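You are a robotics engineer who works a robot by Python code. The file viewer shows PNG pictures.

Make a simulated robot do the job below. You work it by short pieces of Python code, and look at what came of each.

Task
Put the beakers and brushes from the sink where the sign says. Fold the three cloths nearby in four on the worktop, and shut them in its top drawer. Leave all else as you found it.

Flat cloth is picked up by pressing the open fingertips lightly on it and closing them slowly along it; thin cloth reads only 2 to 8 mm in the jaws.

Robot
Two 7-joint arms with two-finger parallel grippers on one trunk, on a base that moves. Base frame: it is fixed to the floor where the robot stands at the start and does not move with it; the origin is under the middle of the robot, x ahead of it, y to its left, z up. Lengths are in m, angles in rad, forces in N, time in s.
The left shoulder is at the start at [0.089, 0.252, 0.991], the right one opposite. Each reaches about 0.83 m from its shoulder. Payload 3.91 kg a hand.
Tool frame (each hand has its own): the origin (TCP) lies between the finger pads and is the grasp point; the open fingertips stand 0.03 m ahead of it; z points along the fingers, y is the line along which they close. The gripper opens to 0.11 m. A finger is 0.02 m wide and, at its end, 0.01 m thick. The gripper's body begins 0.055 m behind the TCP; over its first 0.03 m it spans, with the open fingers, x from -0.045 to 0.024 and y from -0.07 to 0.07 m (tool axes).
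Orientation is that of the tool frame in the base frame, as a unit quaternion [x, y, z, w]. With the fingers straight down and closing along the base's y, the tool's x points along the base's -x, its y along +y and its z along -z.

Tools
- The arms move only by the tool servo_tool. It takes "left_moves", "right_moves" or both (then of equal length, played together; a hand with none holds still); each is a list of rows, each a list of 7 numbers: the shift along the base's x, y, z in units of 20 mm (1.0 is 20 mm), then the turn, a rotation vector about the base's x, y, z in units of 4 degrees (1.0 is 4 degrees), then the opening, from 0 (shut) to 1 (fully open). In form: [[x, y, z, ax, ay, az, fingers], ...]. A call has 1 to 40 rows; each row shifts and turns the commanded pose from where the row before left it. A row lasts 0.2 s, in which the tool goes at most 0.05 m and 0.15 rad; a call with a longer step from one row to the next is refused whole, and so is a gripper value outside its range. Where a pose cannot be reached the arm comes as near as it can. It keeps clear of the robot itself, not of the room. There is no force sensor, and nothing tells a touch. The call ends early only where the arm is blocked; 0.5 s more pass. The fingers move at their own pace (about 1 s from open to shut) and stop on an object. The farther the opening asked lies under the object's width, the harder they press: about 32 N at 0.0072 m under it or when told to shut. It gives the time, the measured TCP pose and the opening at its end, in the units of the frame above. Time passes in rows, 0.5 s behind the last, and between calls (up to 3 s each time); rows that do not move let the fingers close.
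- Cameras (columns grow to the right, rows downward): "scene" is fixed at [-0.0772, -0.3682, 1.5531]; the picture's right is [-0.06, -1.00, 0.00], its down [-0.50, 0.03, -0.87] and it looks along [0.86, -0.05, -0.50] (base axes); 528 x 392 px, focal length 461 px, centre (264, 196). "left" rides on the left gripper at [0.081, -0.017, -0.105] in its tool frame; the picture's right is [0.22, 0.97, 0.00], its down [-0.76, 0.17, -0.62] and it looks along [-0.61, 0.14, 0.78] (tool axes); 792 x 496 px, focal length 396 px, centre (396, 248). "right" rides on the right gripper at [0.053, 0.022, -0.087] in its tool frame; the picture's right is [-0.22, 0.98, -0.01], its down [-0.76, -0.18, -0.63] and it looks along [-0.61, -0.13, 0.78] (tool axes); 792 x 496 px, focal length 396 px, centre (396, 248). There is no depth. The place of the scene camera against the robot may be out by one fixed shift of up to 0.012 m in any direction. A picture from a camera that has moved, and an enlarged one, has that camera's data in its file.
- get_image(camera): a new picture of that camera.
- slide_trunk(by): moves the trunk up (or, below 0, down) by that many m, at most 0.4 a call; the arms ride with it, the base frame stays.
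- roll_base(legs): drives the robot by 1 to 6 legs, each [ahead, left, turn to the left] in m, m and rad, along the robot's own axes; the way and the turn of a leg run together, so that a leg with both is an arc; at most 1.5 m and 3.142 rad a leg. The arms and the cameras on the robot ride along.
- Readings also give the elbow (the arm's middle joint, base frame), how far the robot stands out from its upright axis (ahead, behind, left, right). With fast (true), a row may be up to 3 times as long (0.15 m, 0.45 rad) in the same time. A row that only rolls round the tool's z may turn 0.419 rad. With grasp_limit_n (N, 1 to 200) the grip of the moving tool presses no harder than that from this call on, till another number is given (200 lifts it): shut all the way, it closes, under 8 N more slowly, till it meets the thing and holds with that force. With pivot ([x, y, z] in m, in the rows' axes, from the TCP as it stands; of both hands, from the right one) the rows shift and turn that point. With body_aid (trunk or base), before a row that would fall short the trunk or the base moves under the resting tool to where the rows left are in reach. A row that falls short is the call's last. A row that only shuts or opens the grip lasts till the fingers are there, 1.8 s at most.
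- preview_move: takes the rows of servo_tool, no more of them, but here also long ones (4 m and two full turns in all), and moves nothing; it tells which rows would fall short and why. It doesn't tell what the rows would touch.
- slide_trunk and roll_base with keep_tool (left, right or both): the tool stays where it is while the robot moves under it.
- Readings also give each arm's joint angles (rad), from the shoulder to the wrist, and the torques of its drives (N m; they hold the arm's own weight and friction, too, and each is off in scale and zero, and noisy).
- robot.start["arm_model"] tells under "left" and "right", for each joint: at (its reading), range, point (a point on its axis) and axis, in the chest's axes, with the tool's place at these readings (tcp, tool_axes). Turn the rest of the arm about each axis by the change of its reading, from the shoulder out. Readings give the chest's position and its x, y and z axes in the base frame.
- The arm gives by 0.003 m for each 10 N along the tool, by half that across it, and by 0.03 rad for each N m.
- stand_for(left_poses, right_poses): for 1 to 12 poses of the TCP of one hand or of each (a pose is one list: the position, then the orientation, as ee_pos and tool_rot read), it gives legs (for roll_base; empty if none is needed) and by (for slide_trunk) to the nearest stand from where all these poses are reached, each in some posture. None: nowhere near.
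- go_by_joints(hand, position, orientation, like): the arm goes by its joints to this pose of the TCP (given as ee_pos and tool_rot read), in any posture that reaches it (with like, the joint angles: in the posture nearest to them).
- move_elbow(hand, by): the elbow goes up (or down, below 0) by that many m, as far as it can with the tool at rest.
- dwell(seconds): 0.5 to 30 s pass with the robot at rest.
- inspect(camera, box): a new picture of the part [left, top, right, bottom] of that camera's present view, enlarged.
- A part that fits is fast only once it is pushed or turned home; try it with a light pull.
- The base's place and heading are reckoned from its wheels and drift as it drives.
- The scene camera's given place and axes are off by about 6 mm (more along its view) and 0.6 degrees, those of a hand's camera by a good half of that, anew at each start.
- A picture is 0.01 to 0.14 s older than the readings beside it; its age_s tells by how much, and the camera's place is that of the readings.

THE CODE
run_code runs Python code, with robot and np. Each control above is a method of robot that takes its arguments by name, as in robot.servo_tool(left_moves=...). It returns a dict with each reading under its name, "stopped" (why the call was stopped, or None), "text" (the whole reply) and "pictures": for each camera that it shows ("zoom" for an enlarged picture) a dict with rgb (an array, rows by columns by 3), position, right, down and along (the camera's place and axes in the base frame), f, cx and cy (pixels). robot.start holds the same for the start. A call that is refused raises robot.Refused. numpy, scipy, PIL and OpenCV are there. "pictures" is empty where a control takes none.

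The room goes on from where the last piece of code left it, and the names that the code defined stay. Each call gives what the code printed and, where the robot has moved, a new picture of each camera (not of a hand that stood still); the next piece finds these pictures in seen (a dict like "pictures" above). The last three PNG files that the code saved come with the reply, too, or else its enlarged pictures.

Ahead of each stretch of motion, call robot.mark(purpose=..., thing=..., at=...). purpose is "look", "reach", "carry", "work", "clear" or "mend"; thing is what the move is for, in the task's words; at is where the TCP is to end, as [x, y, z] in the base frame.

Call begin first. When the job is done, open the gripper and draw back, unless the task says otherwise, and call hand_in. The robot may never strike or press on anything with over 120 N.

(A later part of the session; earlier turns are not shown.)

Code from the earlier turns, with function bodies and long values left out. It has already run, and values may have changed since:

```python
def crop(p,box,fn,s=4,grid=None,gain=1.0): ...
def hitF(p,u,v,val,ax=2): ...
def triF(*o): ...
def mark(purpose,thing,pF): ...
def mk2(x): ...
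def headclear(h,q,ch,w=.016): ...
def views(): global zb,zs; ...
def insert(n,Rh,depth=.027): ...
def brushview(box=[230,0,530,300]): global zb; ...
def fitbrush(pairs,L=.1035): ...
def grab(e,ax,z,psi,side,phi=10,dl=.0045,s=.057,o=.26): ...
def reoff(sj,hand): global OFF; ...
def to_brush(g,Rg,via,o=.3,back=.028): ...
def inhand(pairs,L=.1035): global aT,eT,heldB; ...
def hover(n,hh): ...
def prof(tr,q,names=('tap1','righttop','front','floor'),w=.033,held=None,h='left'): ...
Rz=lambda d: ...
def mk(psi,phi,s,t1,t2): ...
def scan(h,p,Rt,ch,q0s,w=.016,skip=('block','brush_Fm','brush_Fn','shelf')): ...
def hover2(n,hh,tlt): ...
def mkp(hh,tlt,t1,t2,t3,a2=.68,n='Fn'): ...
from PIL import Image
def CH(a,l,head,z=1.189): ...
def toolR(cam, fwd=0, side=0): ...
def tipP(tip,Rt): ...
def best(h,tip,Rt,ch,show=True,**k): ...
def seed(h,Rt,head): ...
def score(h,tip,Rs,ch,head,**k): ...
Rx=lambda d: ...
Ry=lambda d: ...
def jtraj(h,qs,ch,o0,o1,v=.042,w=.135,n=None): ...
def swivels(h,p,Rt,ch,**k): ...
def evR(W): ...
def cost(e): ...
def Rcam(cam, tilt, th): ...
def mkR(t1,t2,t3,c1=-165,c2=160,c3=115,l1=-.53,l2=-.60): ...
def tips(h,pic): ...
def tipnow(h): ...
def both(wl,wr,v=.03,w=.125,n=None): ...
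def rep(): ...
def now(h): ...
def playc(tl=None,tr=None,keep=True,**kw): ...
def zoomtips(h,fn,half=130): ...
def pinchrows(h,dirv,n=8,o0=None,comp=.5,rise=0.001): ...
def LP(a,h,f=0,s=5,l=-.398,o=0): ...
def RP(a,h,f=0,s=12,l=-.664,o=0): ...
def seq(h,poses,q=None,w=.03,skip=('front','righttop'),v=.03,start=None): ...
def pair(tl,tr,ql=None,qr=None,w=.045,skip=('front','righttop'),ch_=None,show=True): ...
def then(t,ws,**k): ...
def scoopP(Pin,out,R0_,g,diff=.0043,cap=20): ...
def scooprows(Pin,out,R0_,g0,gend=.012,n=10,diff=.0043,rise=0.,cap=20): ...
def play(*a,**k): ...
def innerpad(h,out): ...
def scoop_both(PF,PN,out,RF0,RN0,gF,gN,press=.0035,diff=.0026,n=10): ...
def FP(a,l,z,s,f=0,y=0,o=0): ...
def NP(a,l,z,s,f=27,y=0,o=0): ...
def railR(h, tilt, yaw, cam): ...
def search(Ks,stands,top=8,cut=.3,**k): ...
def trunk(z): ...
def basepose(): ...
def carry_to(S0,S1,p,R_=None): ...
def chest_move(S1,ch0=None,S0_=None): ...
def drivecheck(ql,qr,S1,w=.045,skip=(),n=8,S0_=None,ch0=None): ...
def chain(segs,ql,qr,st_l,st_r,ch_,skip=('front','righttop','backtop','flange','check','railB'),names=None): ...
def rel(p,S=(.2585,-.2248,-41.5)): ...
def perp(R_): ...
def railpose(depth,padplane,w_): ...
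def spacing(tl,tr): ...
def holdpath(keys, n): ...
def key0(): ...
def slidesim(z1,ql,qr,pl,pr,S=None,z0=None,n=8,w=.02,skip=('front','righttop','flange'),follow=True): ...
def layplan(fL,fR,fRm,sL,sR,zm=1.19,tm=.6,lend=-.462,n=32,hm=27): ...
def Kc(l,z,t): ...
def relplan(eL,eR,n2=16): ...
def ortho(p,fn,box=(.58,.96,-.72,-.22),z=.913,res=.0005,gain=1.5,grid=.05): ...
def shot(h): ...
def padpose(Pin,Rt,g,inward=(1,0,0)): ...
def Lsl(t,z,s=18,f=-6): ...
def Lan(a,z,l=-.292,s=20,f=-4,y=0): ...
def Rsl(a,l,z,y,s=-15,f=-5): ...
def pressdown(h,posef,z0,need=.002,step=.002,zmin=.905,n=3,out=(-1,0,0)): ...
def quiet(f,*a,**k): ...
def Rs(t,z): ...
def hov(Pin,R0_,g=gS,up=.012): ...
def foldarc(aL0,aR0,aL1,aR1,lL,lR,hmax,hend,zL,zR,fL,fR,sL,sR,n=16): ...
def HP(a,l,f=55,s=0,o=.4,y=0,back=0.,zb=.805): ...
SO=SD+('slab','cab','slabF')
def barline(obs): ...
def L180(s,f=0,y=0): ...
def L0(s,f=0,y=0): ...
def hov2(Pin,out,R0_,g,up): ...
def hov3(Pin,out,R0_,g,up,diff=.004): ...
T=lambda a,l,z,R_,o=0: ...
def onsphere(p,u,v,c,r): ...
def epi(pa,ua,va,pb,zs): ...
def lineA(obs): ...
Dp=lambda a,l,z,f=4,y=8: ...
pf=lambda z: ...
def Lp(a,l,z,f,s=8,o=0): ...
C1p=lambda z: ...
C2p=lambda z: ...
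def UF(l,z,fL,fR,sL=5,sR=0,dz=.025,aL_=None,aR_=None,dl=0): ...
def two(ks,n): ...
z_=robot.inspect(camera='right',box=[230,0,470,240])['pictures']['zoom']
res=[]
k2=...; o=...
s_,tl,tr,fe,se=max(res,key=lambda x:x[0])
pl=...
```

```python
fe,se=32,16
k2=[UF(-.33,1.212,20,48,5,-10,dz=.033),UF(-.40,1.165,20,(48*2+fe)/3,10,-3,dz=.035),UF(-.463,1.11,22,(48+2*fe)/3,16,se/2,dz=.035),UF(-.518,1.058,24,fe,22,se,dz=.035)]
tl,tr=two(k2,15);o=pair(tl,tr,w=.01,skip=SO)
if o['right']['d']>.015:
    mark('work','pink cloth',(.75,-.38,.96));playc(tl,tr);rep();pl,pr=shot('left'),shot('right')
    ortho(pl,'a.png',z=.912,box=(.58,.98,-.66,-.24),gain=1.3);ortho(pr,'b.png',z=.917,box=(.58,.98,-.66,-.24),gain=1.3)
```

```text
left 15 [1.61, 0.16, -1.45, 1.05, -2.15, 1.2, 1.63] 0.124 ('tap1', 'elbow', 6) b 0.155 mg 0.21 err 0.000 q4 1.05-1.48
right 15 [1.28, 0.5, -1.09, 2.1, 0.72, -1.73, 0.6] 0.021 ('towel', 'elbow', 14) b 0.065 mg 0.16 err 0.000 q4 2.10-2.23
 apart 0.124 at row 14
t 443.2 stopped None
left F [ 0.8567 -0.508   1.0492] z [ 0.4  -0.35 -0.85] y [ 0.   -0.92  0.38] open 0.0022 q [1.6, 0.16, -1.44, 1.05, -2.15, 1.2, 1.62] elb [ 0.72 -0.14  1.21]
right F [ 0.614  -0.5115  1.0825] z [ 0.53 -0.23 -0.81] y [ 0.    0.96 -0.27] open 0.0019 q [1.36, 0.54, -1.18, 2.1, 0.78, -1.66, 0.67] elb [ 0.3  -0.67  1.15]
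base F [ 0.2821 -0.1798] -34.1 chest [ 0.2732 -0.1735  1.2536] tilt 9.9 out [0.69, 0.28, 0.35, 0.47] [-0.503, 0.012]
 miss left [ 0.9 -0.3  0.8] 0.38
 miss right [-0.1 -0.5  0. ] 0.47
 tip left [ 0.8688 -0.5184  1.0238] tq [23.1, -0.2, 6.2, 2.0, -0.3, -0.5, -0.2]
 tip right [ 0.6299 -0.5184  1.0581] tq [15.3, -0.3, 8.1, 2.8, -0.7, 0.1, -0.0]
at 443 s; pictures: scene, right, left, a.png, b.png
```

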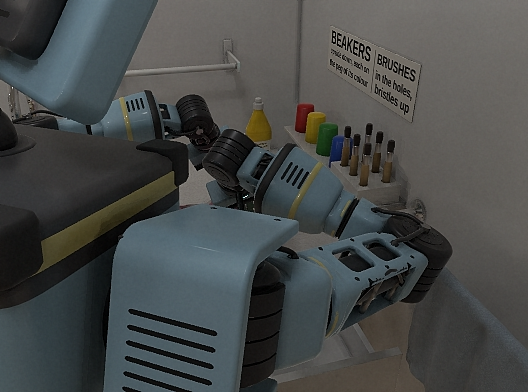

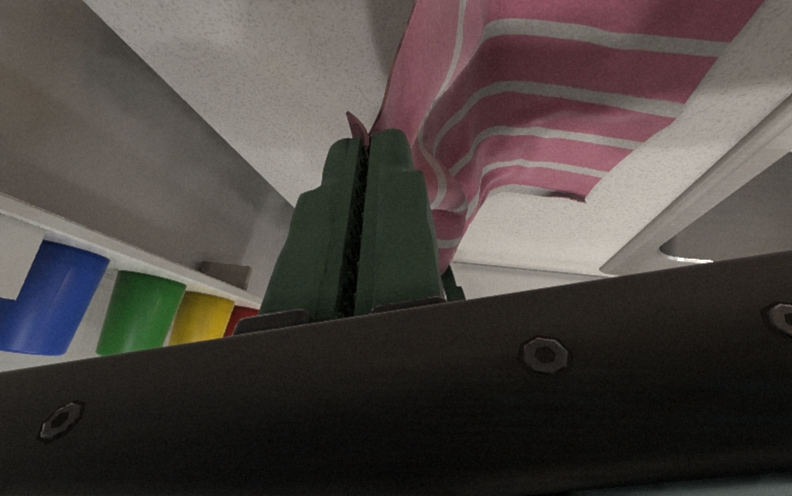

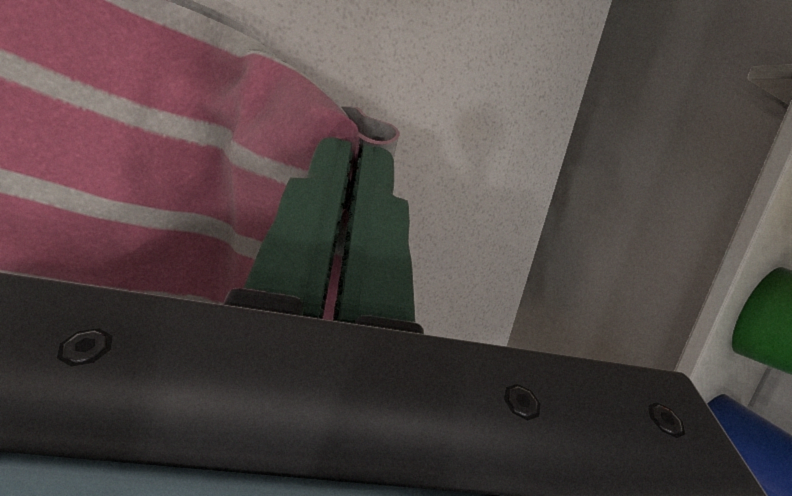

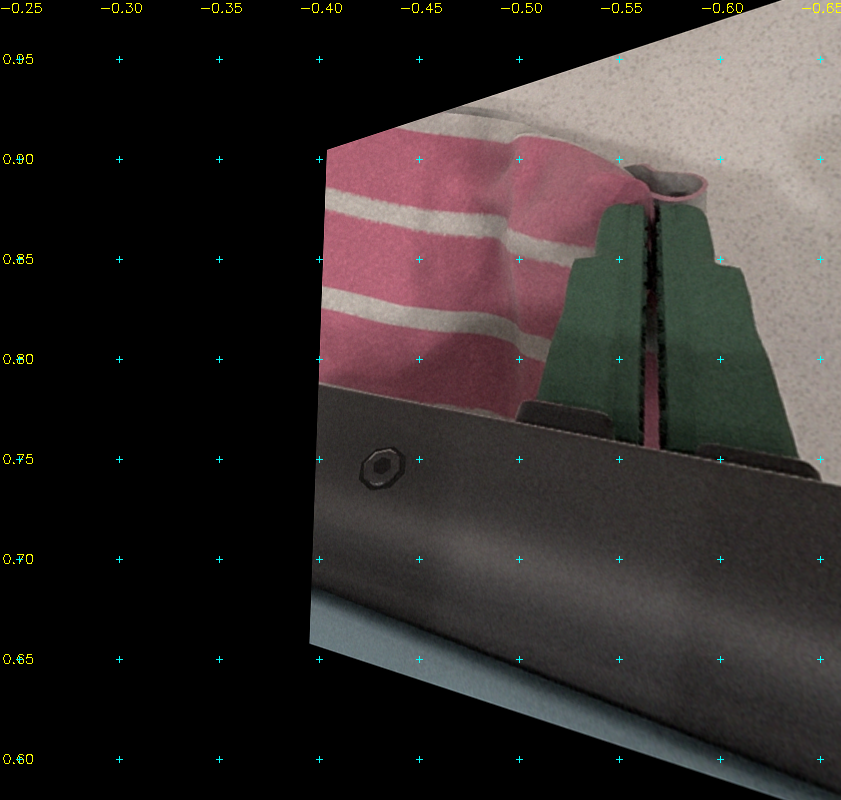

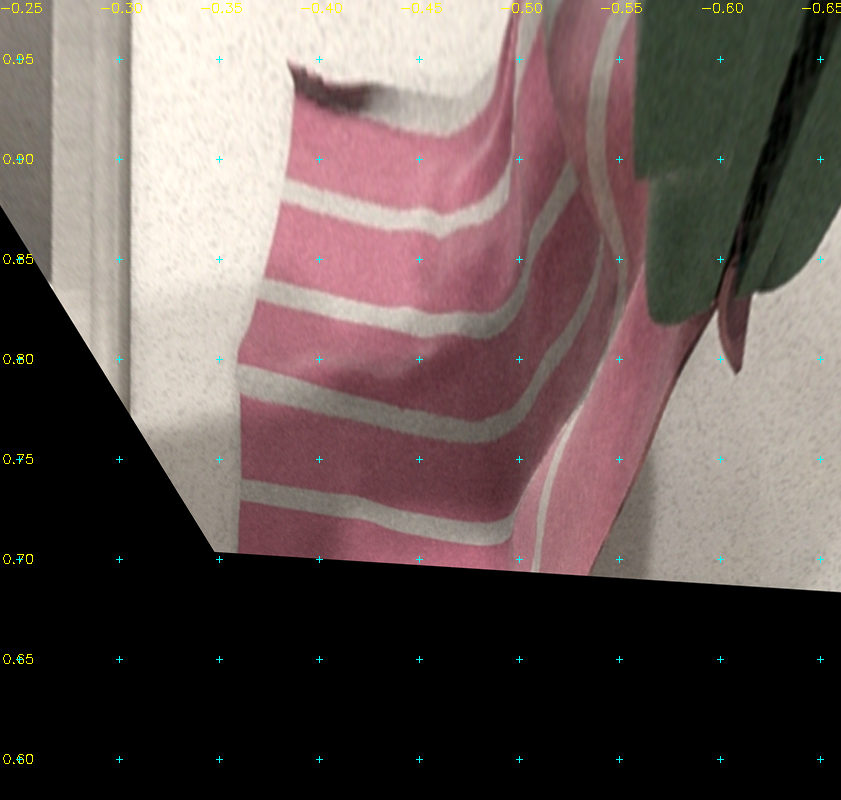

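```python
k3=[(FP(.872,-.538,.995,24,25),NP(.634,-.518,1.04,12,32)),(FP(.876,-.524,.972,20,24),NP(.641,-.482,1.015,6,30)),(FP(.882,-.492,.95,14,24),NP(.651,-.432,.975,0,27)),(FP(.887,-.458,.931,10,24),NP(.658,-.392,.937,0,25))]
tl,tr=two(k3,13);print(spacing(tl,tr));o=pair(tl,tr,w=.01,skip=SO)
if o['right']['d']>.008 and o['left']['err']<.001:
    playc(tl,tr);rep();pl,pr=shot('left'),shot('right')
    ortho(pl,'a.png',z=.913,box=(.78,1.0,-.60,-.32),res=.0003,gain=1.3);ortho(pr,'b.png',z=.918,box=(.58,.80,-.56,-.28),res=.0003,gain=1.3)
```

```text
(np.float64(0.2371), np.float64(0.2411))
left 13 [1.51, 0.19, -1.53, 0.99, -2.17, 1.23, 1.54] 0.153 ('tap1', 'elbow', 12) b 0.148 mg 0.49 err 0.000 q4 0.88-1.03
right 13 [1.16, 0.27, -1.28, 1.86, 0.73, -1.52, 0.81] 0.017 ('towel', 'elbow', 1) b 0.147 mg 0.37 err 0.000 q4 1.86-2.09
 apart 0.092 at row 7
t 446.3 stopped None
left F [ 0.8759 -0.4538  0.9585] z [ 0.41 -0.17 -0.9 ] y [-0.   -0.98  0.18] open 0.0022 q [1.51, 0.19, -1.52, 0.99, -2.18, 1.22, 1.54] elb [ 0.72 -0.13  1.17]
right F [ 0.6452 -0.393   0.9644] z [ 0.43  0.01 -0.9 ] y [0.   1.   0.01] open 0.0019 q [1.16, 0.28, -1.28, 1.86, 0.73, -1.51, 0.81] elb [ 0.34 -0.6   1.08]
base F [ 0.2821 -0.1798] -34.1 chest [ 0.2731 -0.1735  1.2536] tilt 9.9 out [0.67, 0.28, 0.36, 0.38] [-0.503, 0.012]
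 miss left [ 1.1 -0.6  0.5] 0.49
 miss right [-0.1 -1.   0.2] 0.42
 tip left [ 0.888  -0.4588  0.9315] tq [21.6, -0.6, 5.8, 1.4, -0.2, -0.4, -0.4]
 tip right [ 0.658  -0.3929  0.9373] tq [14.1, -1.7, 7.6, 4.4, -0.4, 0.4, -0.1]
at 446 s; pictures: scene, right, left, a.png, b.png
```

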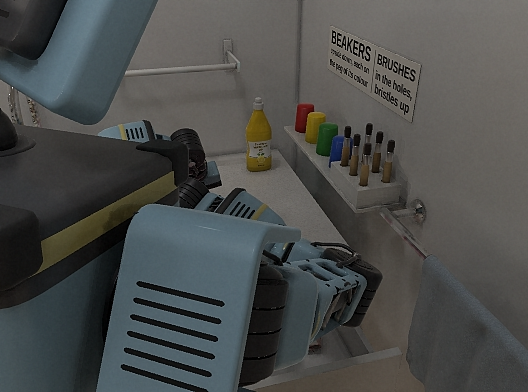

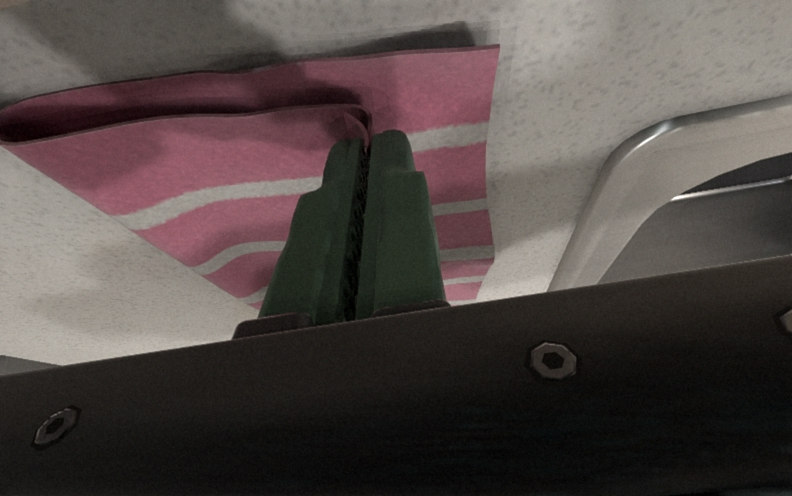

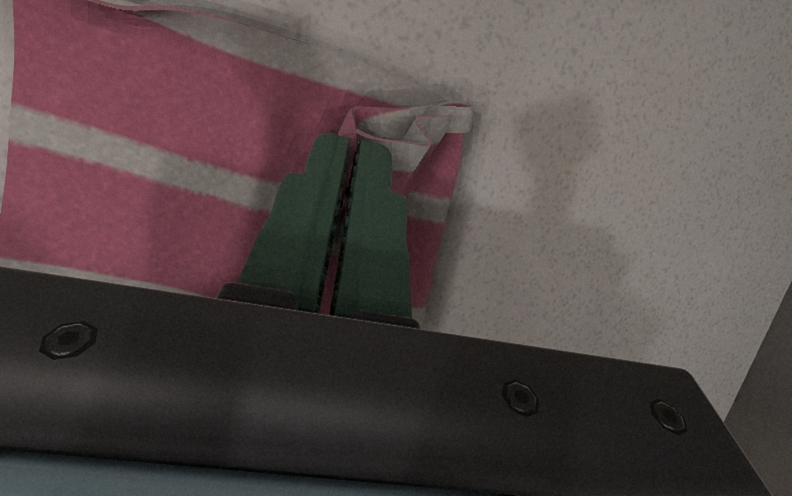

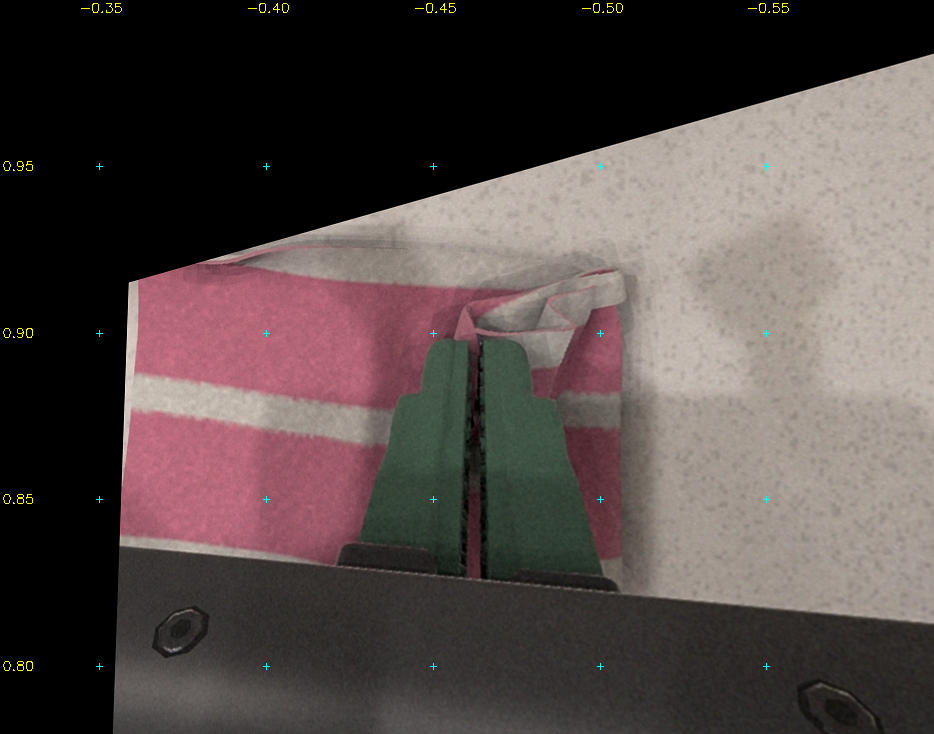

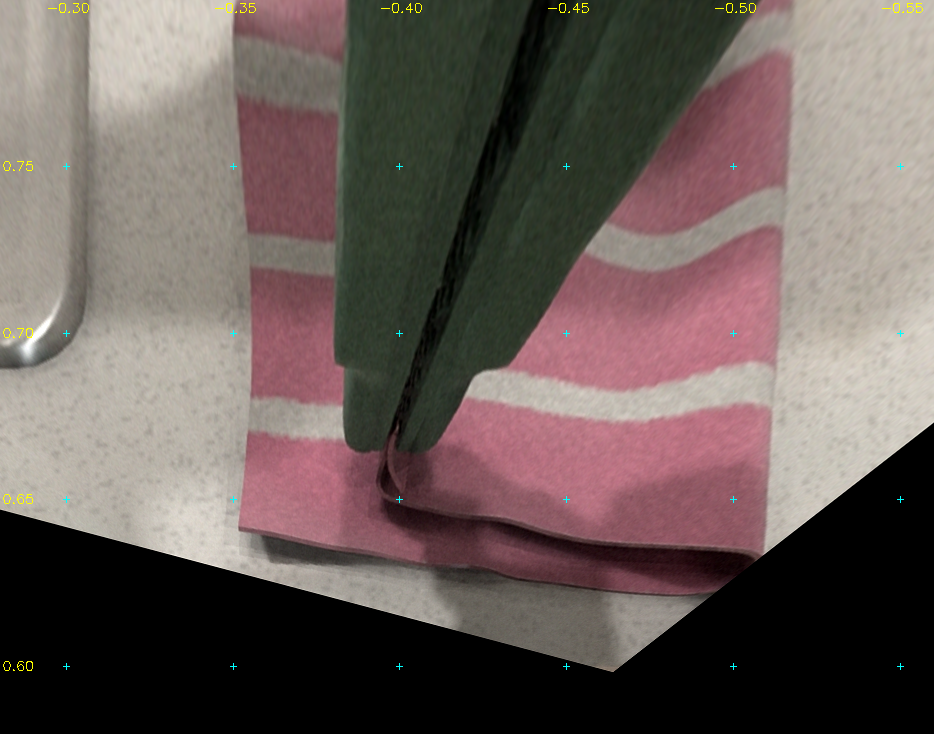

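```python
a=[(now('left')[0],now('left')[1],.22)];b=[(now('right')[0],now('right')[1],.25)]
a+=then(a,[FP(.888,-.46,.945,10,24,0,.25),FP(.888,-.485,.965,14,24,0,.3)],n=7)
b+=then(b,[NP(.66,-.354,.935,0,25,0,.25)],n=4);b+=then(b,[NP(.66,-.353,.965,0,25,0,.25)],n=3)
o=pair(a,b,w=.03,skip=SO);playc(a,b);rep();pl,pr=shot('left'),shot('right')
z_=zoomtips('left','a.png',200);ortho(pr,'b.png',z=.918,box=(.58,.80,-.56,-.28),res=.0003,gain=1.3)
```

```text
left 8 [1.55, 0.15, -1.49, 0.95, -2.16, 1.21, 1.53] 0.152 ('tap1', 'elbow', 2) b 0.154 mg 0.56 err 0.000 q4 0.95-1.00
right 8 [1.19, 0.17, -1.28, 1.87, 0.73, -1.61, 0.88] 0.077 ('towel', 'elbow', 0) b 0.134 mg 0.39 err 0.000 q4 1.84-1.87
 apart 0.084 at row 7
t 448.8 stopped None
left F [ 0.8768 -0.4786  0.9929] z [ 0.4  -0.23 -0.89] y [ 0.   -0.97  0.25] open 0.0322 q [1.55, 0.16, -1.48, 0.96, -2.15, 1.21, 1.52] elb [ 0.71 -0.14  1.19]
right F [ 0.6474 -0.3535  0.9926] z [ 0.43  0.01 -0.9 ] y [0.   1.   0.01] open 0.0278 q [1.2, 0.18, -1.28, 1.87, 0.74, -1.6, 0.89] elb [ 0.37 -0.58  1.08]
base F [ 0.2822 -0.1798] -34.1 chest [ 0.2734 -0.1736  1.2534] tilt 10.0 out [0.7, 0.28, 0.34, 0.35] [-0.503, 0.012]
 miss left [ 1.  -0.2  1.3] 0.41
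 miss right [ 0.1 -0.5  0.4] 0.42
 tip left [ 0.8889 -0.4854  0.9663] tq [21.7, -0.5, 5.3, 1.9, -0.3, -0.5, -0.3]
 tip right [ 0.6602 -0.3533  0.9655] tq [14.3, -3.2, 7.7, 4.4, -0.4, 0.3, -0.0]
at 449 s; pictures: scene, right, left, a.png, b.png
```

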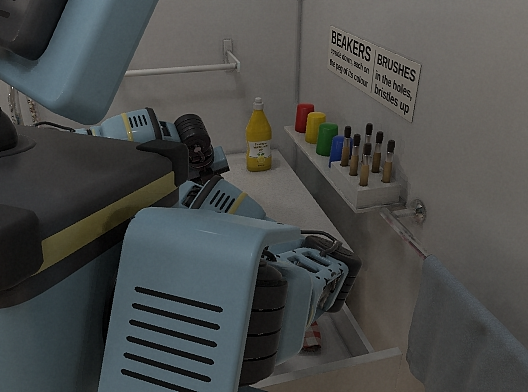

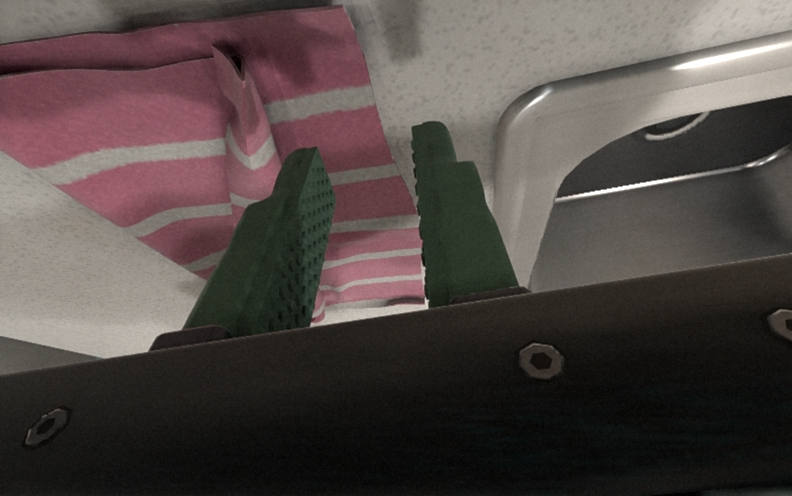

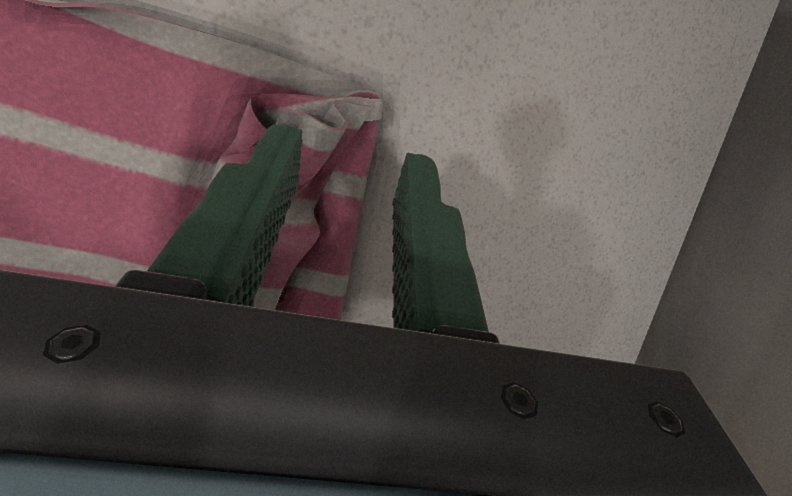

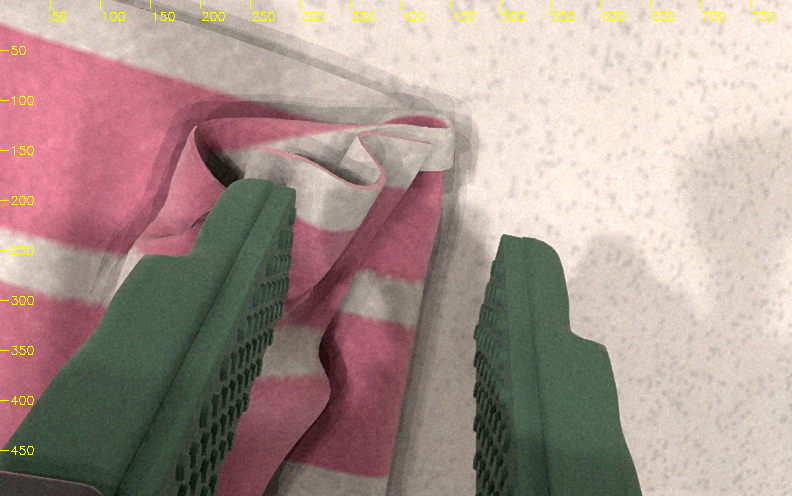

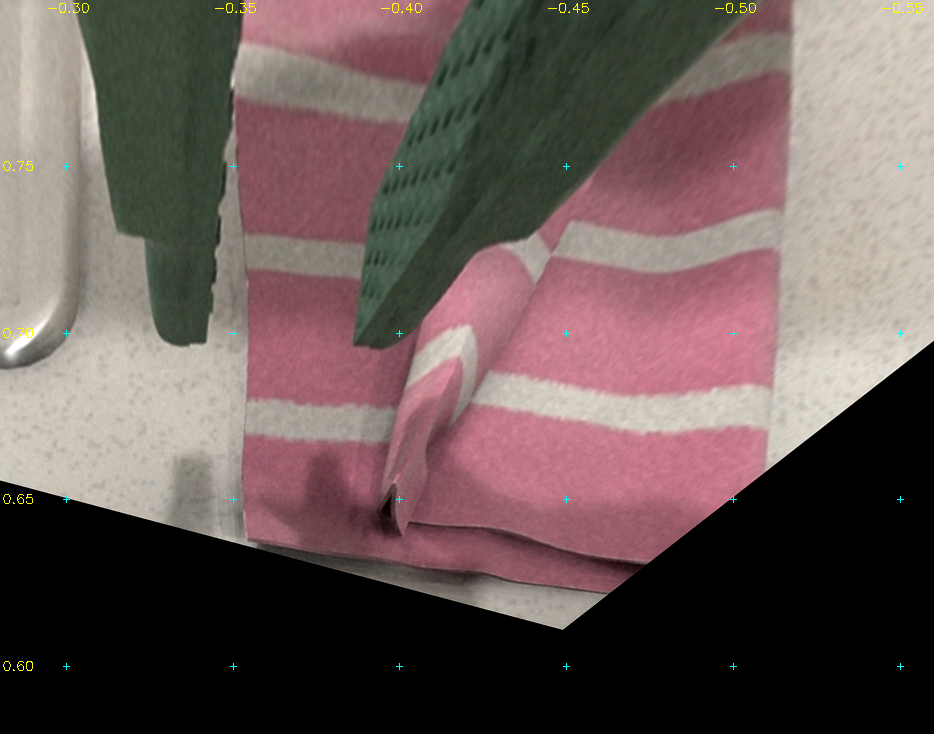

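```python
def pusher(P,a,l,z,s,f,g=.05):
    t,Rt,_=P(a,l,z,s,f);return (padpose(t,Rt,g,(0,-1,0)),Rt,g/.11)
kl=[pusher(FP,.875,-.508,.948,3,30),pusher(FP,.875,-.503,.9225,0,30)]
kr=[pusher(NP,.70,-.43,.972,-6,25),pusher(NP,.70,-.447,.95,-10,25),pusher(NP,.70,-.445,.928,-10,25)]
tl,tr=both(kl,kr,n=9)
sl=then(tl,[pusher(FP,.877,-.46,.92,-6,29),pusher(FP,.88,-.41,.921,-12,28),pusher(FP,.882,-.378,.922,-14,27)],n=11)
sr=then(tr,[pusher(NP,.701,-.415,.926,-12,25),pusher(NP,.702,-.385,.926,-14,25),pusher(NP,.703,-.365,.927,-14,25)],n=11)
o=pair(tl+sl,tr+sr,w=.05,skip=SO)
if o['dd']>.025 and o['left']['err']<.001 and o['left']['mg']>.08:
    mark('work','pink cloth',(.79,-.36,.95));playc(tl,tr);rep();zoomtips('left','a.png',200);zoomtips('right','b.png',220)
```

```text
left 20 [1.55, 0.28, -1.66, 1.17, -2.18, 1.58, 1.49] 0.133 ('tap1', 'elbow', 19) b 0.138 mg 0.37 err 0.000 q4 0.74-1.17
right 20 [1.11, 0.15, -1.19, 1.66, 0.84, -1.35, 0.76] 0.071 ('towel', 'elbow', 6) b 0.127 mg 0.41 err 0.000 q4 1.65-1.85
 apart 0.021 at row 5
at 449 s; pictures: none, as the robot has not moved
```

```python
kr=[pusher(NP,.67,-.42,.972,-6,30),pusher(NP,.678,-.44,.95,-10,30),pusher(NP,.678,-.437,.929,-10,30)]
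tl,tr=both(kl,kr,n=9)
sl=then(tl,[pusher(FP,.877,-.46,.92,-6,29),pusher(FP,.88,-.41,.921,-12,28),pusher(FP,.882,-.378,.922,-14,27)],n=11)
sr=then(tr,[pusher(NP,.679,-.412,.927,-12,30),pusher(NP,.68,-.385,.927,-14,30),pusher(NP,.681,-.365,.928,-14,30)],n=11)
o=pair(tl+sl,tr+sr,w=.05,skip=SO)
if o['dd']>.03 and o['left']['err']<.001 and o['left']['mg']>.08:
    mark('work','pink cloth',(.79,-.36,.95));playc(tl,tr);rep();zoomtips('left','a.png',200);zoomtips('right','b.png',220)
```

```text
left 20 [1.55, 0.28, -1.66, 1.17, -2.18, 1.58, 1.49] 0.133 ('tap1', 'elbow', 19) b 0.138 mg 0.37 err 0.000 q4 0.74-1.17
right 20 [1.06, 0.23, -1.22, 1.81, 0.73, -1.32, 0.84] 0.058 ('towel', 'elbow', 5) b 0.131 mg 0.42 err 0.000 q4 1.81-1.91
 apart 0.053 at row 6
t 451.0 stopped None
left F [ 0.8606 -0.4785  0.949 ] z [ 0.5  -0.01 -0.86] y [ 0.   -1.    0.01] open 0.0493 q [1.52, -0.02, -1.61, 0.74, -2.24, 1.31, 1.5] elb [ 0.68 -0.19  1.17]
right F [ 0.6633 -0.4171  0.9593] z [ 0.5   0.15 -0.85] y [0.   0.98 0.17] open 0.0499 q [1.09, 0.35, -1.18, 1.82, 0.78, -1.3, 0.72] elb [ 0.32 -0.61  1.06]
base F [ 0.2822 -0.1798] -34.1 chest [ 0.2734 -0.1736  1.2535] tilt 10.0 out [0.69, 0.28, 0.31, 0.41] [-0.503, 0.012]
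 miss left [ 0.6 -0.5  0.5] 0.52
 miss right [ 0.3 -0.2  0.4] 0.28
 tip left [ 0.8757 -0.4787  0.9231] tq [22.2, -1.2, 4.1, 1.2, -0.4, -0.3, -0.3]
 tip right [ 0.6784 -0.4126  0.9338] tq [14.8, -1.4, 7.6, 5.2, -0.3, 0.5, 0.1]
at 451 s; pictures: scene, right, left, a.png, b.png
```

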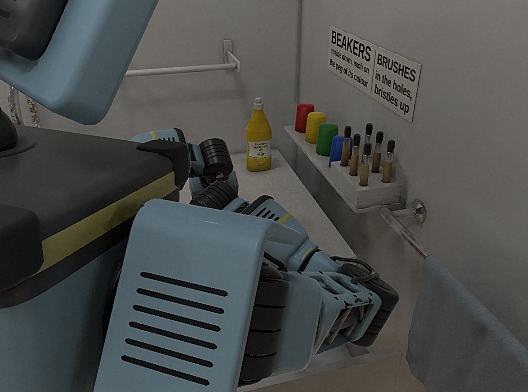

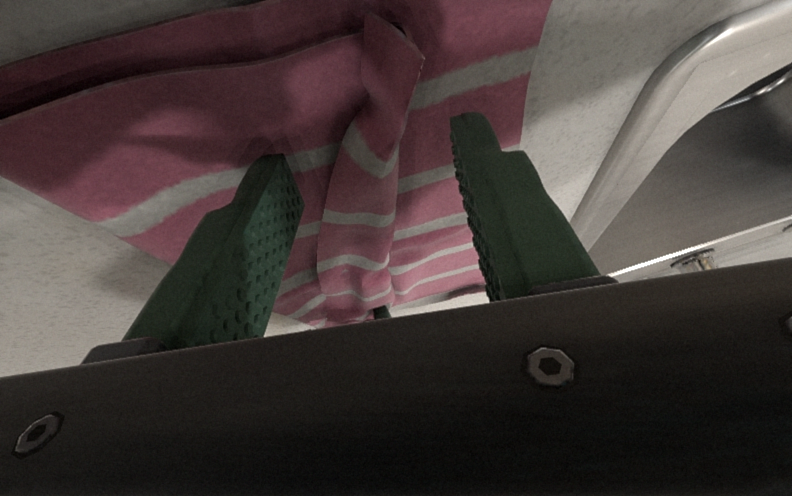

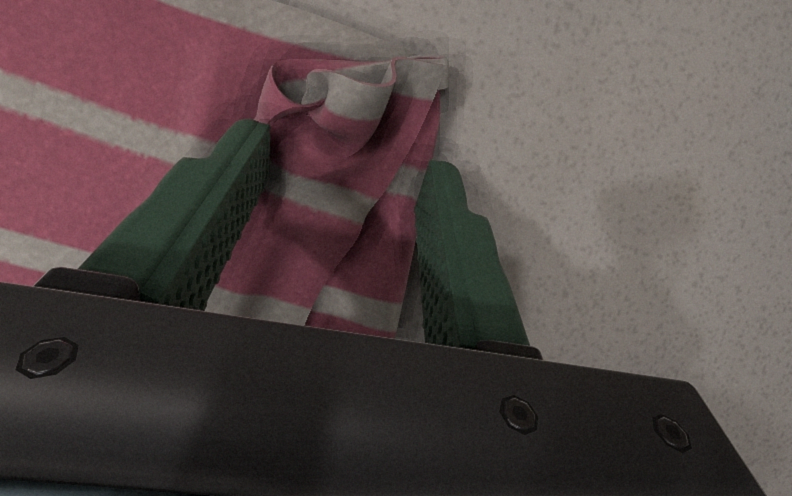

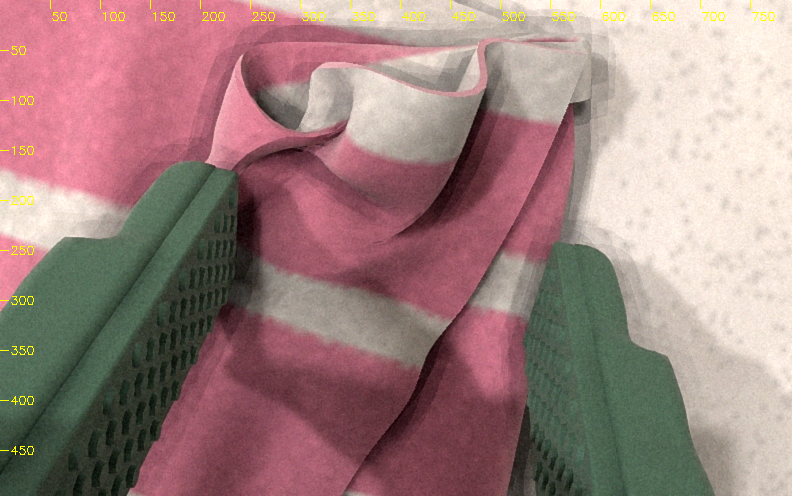

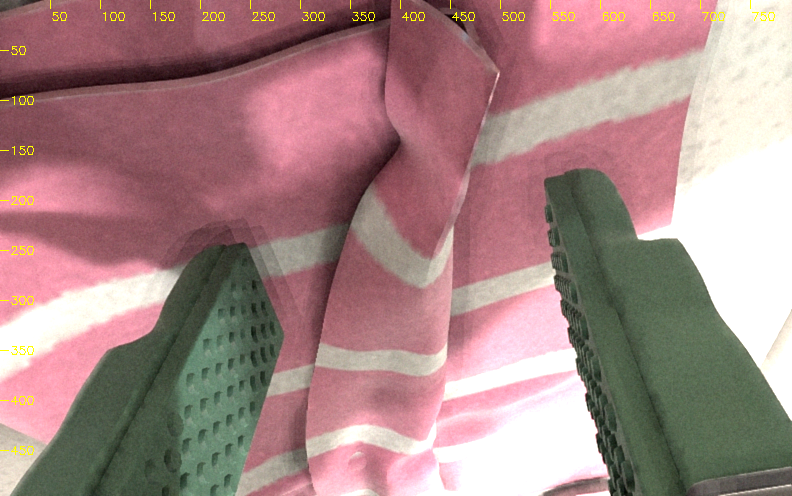

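```python
sl,sr=both([pusher(FP,.876,-.497,.926,-2,30),pusher(FP,.877,-.483,.9215,-4,30),pusher(FP,.879,-.435,.9205,-9,29)],[pusher(NP,.678,-.425,.927,-11,30),pusher(NP,.679,-.392,.9265,-13,30)],n=8)
playc(sl,sr);rep();zoomtips('left','a.png',220);zoomtips('right','b.png',220);
```

```text
t 452.9 stopped None
left F [ 0.8665 -0.4151  0.9515] z [ 0.48  0.14 -0.87] y [ 0.   -0.99 -0.15] open 0.0493 q [1.54, 0.13, -1.64, 0.97, -2.21, 1.48, 1.49] elb [ 0.71 -0.15  1.18]
right F [ 0.6639 -0.3734  0.9575] z [ 0.5   0.19 -0.84] y [0.   0.97 0.23] open 0.0499 q [1.07, 0.28, -1.2, 1.82, 0.76, -1.31, 0.8] elb [ 0.33 -0.6   1.05]
base F [ 0.2821 -0.1798] -34.1 chest [ 0.2736 -0.1737  1.2532] tilt 10.0 out [0.65, 0.28, 0.34, 0.39] [-0.503, 0.012]
 miss left [ 2.1 -0.7  1.2] 0.44
 miss right [-0.1  0.1  0.1] 0.31
 tip left [ 0.881  -0.411   0.9255] tq [22.3, -1.5, 6.1, 1.1, -0.3, 0.0, -0.3]
 tip right [ 0.679  -0.3676  0.9322] tq [14.5, -2.2, 7.2, 5.4, -0.3, 0.5, 0.0]
at 453 s; pictures: scene, right, left, a.png, b.png
```

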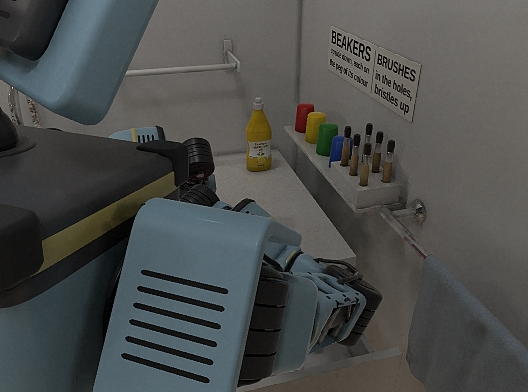

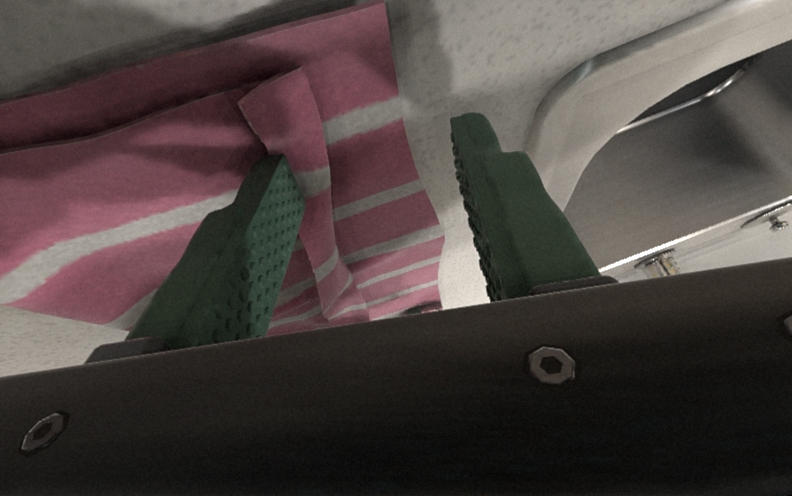

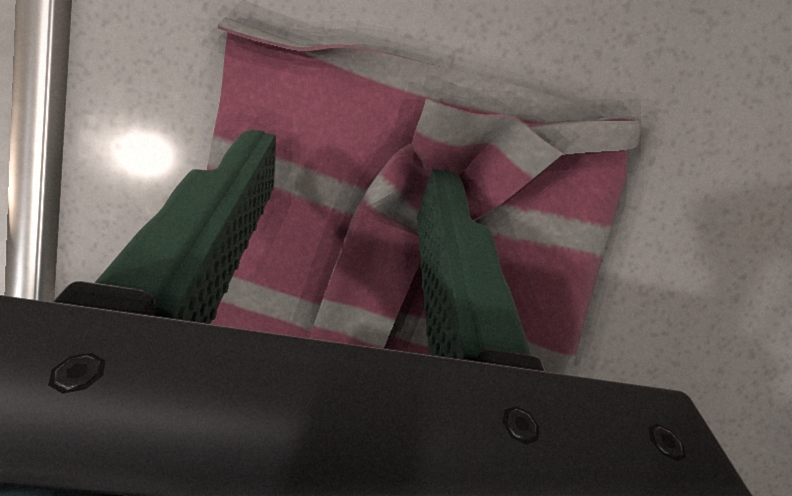

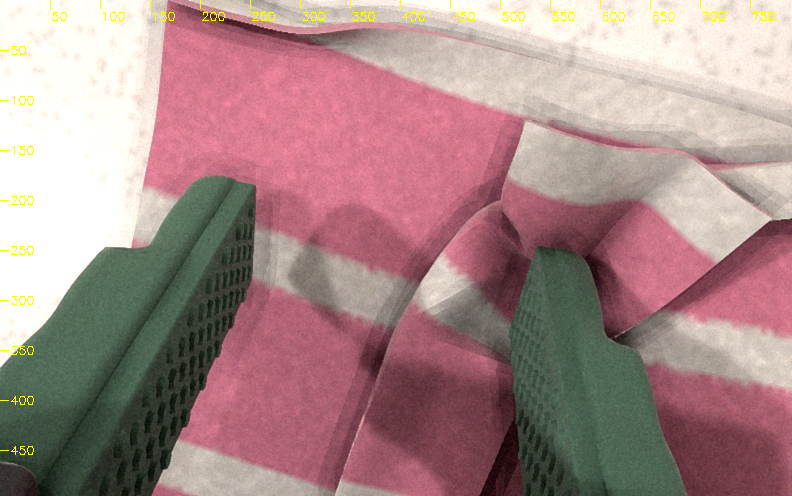

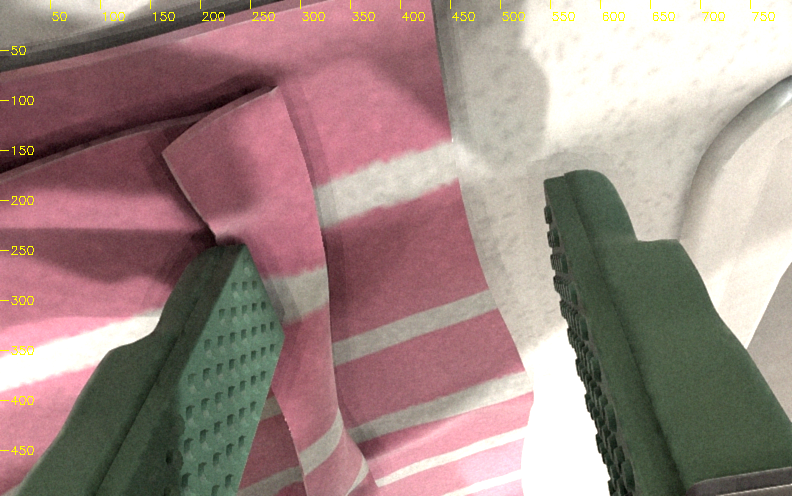

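```python
pl,pr=shot('left'),shot('right')
ortho(pl,'a.png',z=.912,box=(.78,.96,-.53,-.31),res=.00025,gain=1.4);ortho(pr,'b.png',z=.919,box=(.60,.80,-.53,-.31),res=.00025,gain=1.4)
```

```text
at 453 s; pictures: a.png, b.png
```

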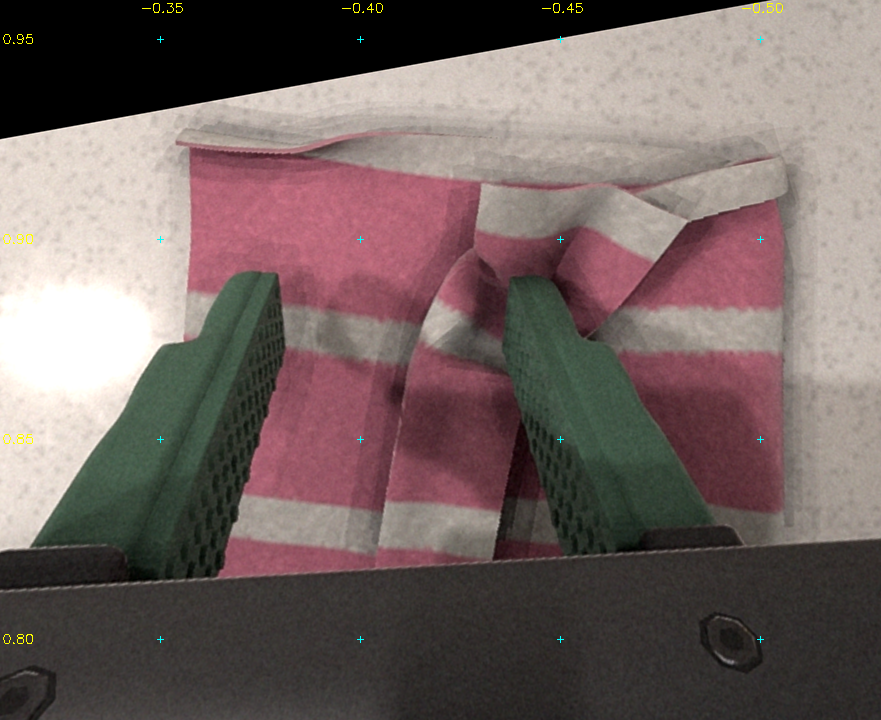

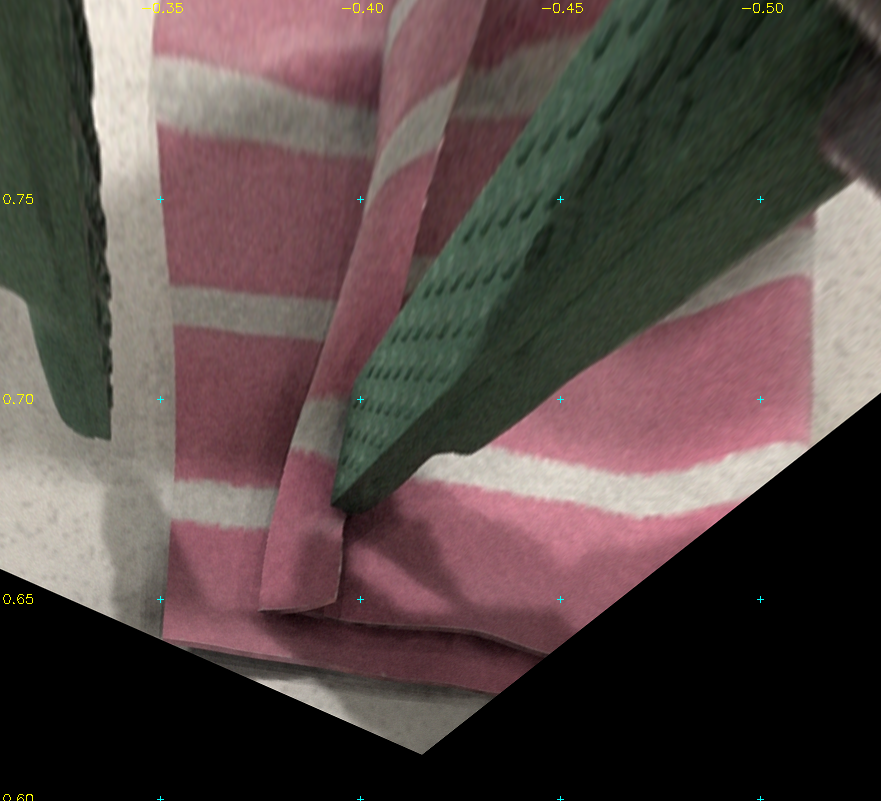

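```python
import inspect as _i
pl=shot('left');pr=shot('right');ps=robot.get_image(camera='scene')['pictures']['scene']
ortho(pl,'l.png',box=(.58,.98,-.60,-.26));ortho(pr,'r.png',box=(.58,.98,-.60,-.26))
Image.fromarray(ps['rgb']).resize((1056,784)).save('s.png')
rep();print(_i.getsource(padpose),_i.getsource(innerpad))
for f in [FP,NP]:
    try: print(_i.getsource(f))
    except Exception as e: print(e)
print(FP(.879,-.435,.9205,-9,29),NP(.679,-.392,.9265,-13,30))
```

```text
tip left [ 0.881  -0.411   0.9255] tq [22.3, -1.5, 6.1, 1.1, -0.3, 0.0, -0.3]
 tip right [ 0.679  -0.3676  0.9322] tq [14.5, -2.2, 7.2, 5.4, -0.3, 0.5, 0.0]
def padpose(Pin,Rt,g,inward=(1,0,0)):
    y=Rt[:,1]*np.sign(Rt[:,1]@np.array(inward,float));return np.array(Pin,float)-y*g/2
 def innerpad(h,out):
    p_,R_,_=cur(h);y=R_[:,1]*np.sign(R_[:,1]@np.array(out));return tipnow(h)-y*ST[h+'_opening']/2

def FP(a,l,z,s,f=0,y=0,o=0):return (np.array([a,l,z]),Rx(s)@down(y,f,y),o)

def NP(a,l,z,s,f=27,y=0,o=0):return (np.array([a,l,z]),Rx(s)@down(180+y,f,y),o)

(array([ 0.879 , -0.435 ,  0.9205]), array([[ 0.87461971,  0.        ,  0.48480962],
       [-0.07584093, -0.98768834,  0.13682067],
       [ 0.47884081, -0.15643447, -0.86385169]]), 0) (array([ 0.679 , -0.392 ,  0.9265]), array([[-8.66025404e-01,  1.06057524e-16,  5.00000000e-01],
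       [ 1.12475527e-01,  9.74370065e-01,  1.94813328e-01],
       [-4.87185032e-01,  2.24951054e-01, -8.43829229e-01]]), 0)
at 453 s; pictures: l.png, r.png, s.png
```

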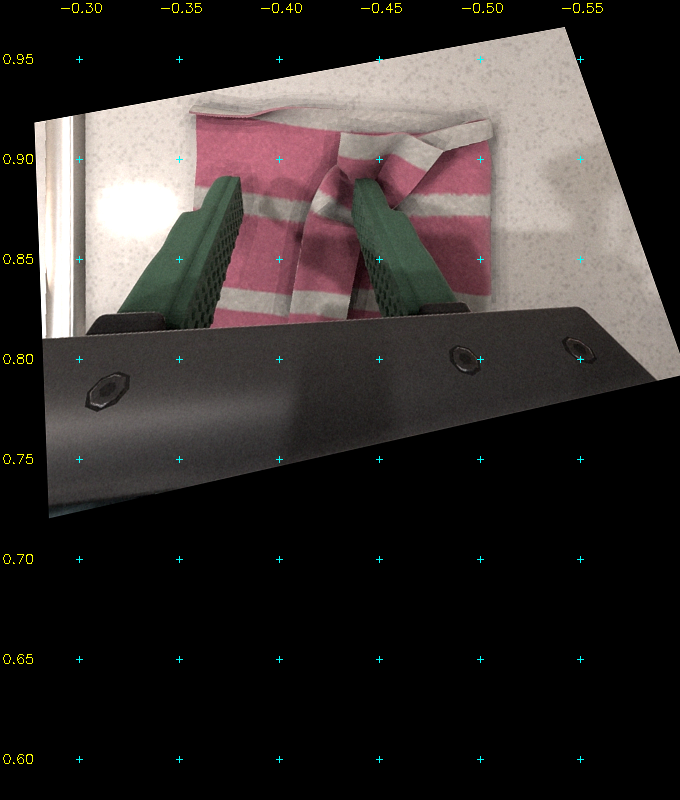

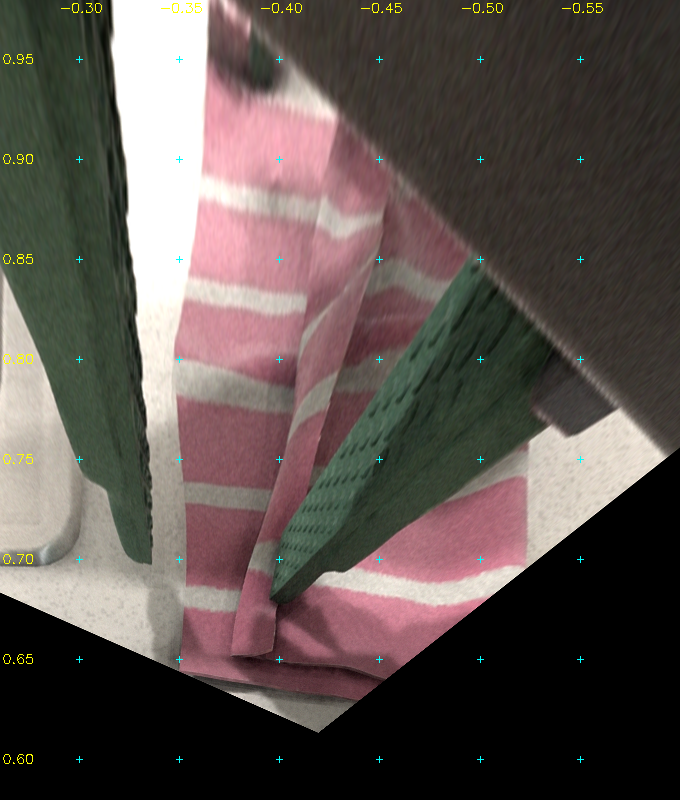

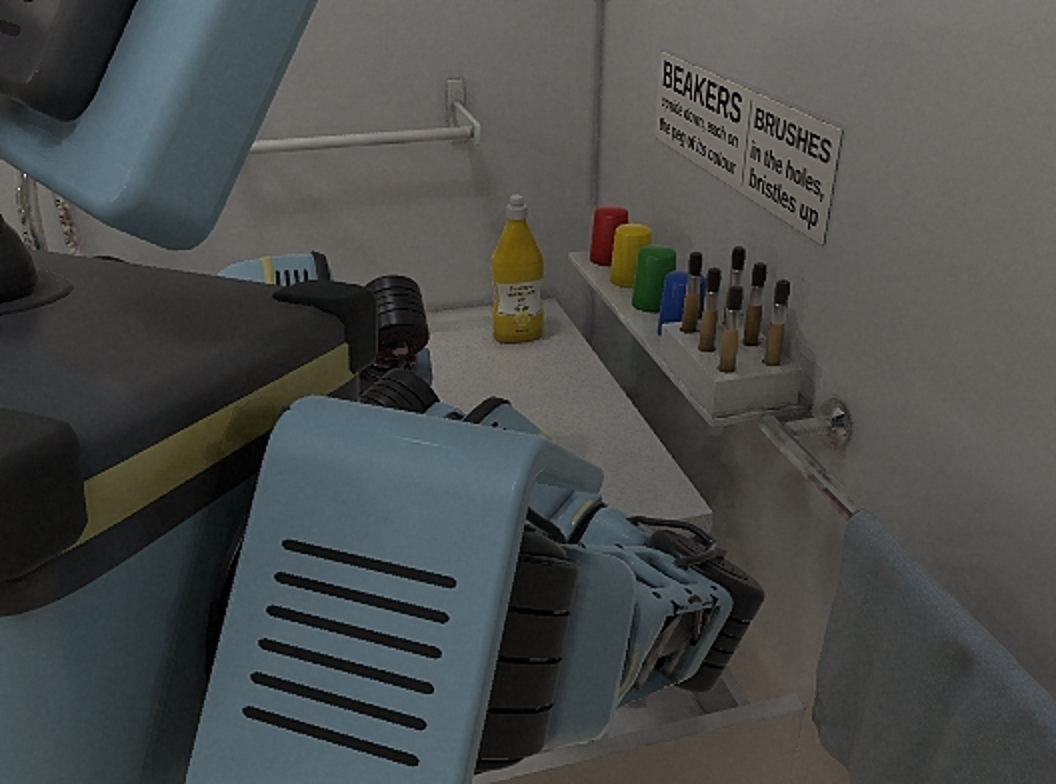

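```python
zl=zoomtips('left','zl.png',170);zr=zoomtips('right','zr.png',200)
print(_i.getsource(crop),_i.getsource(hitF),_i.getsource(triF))
```

```text
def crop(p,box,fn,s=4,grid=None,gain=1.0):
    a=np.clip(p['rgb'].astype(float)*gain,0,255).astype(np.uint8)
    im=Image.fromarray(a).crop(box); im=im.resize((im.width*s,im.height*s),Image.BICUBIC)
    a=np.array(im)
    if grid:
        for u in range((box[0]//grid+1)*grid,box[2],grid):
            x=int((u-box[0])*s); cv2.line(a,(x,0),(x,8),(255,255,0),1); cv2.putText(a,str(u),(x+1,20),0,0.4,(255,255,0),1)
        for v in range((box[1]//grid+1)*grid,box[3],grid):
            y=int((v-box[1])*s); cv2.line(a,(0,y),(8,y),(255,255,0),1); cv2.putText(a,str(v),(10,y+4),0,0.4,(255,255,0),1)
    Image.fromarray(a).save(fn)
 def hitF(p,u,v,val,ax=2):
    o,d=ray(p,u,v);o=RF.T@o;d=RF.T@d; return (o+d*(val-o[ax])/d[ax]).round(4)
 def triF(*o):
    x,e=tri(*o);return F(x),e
at 453 s; pictures: zl.png, zr.png
```

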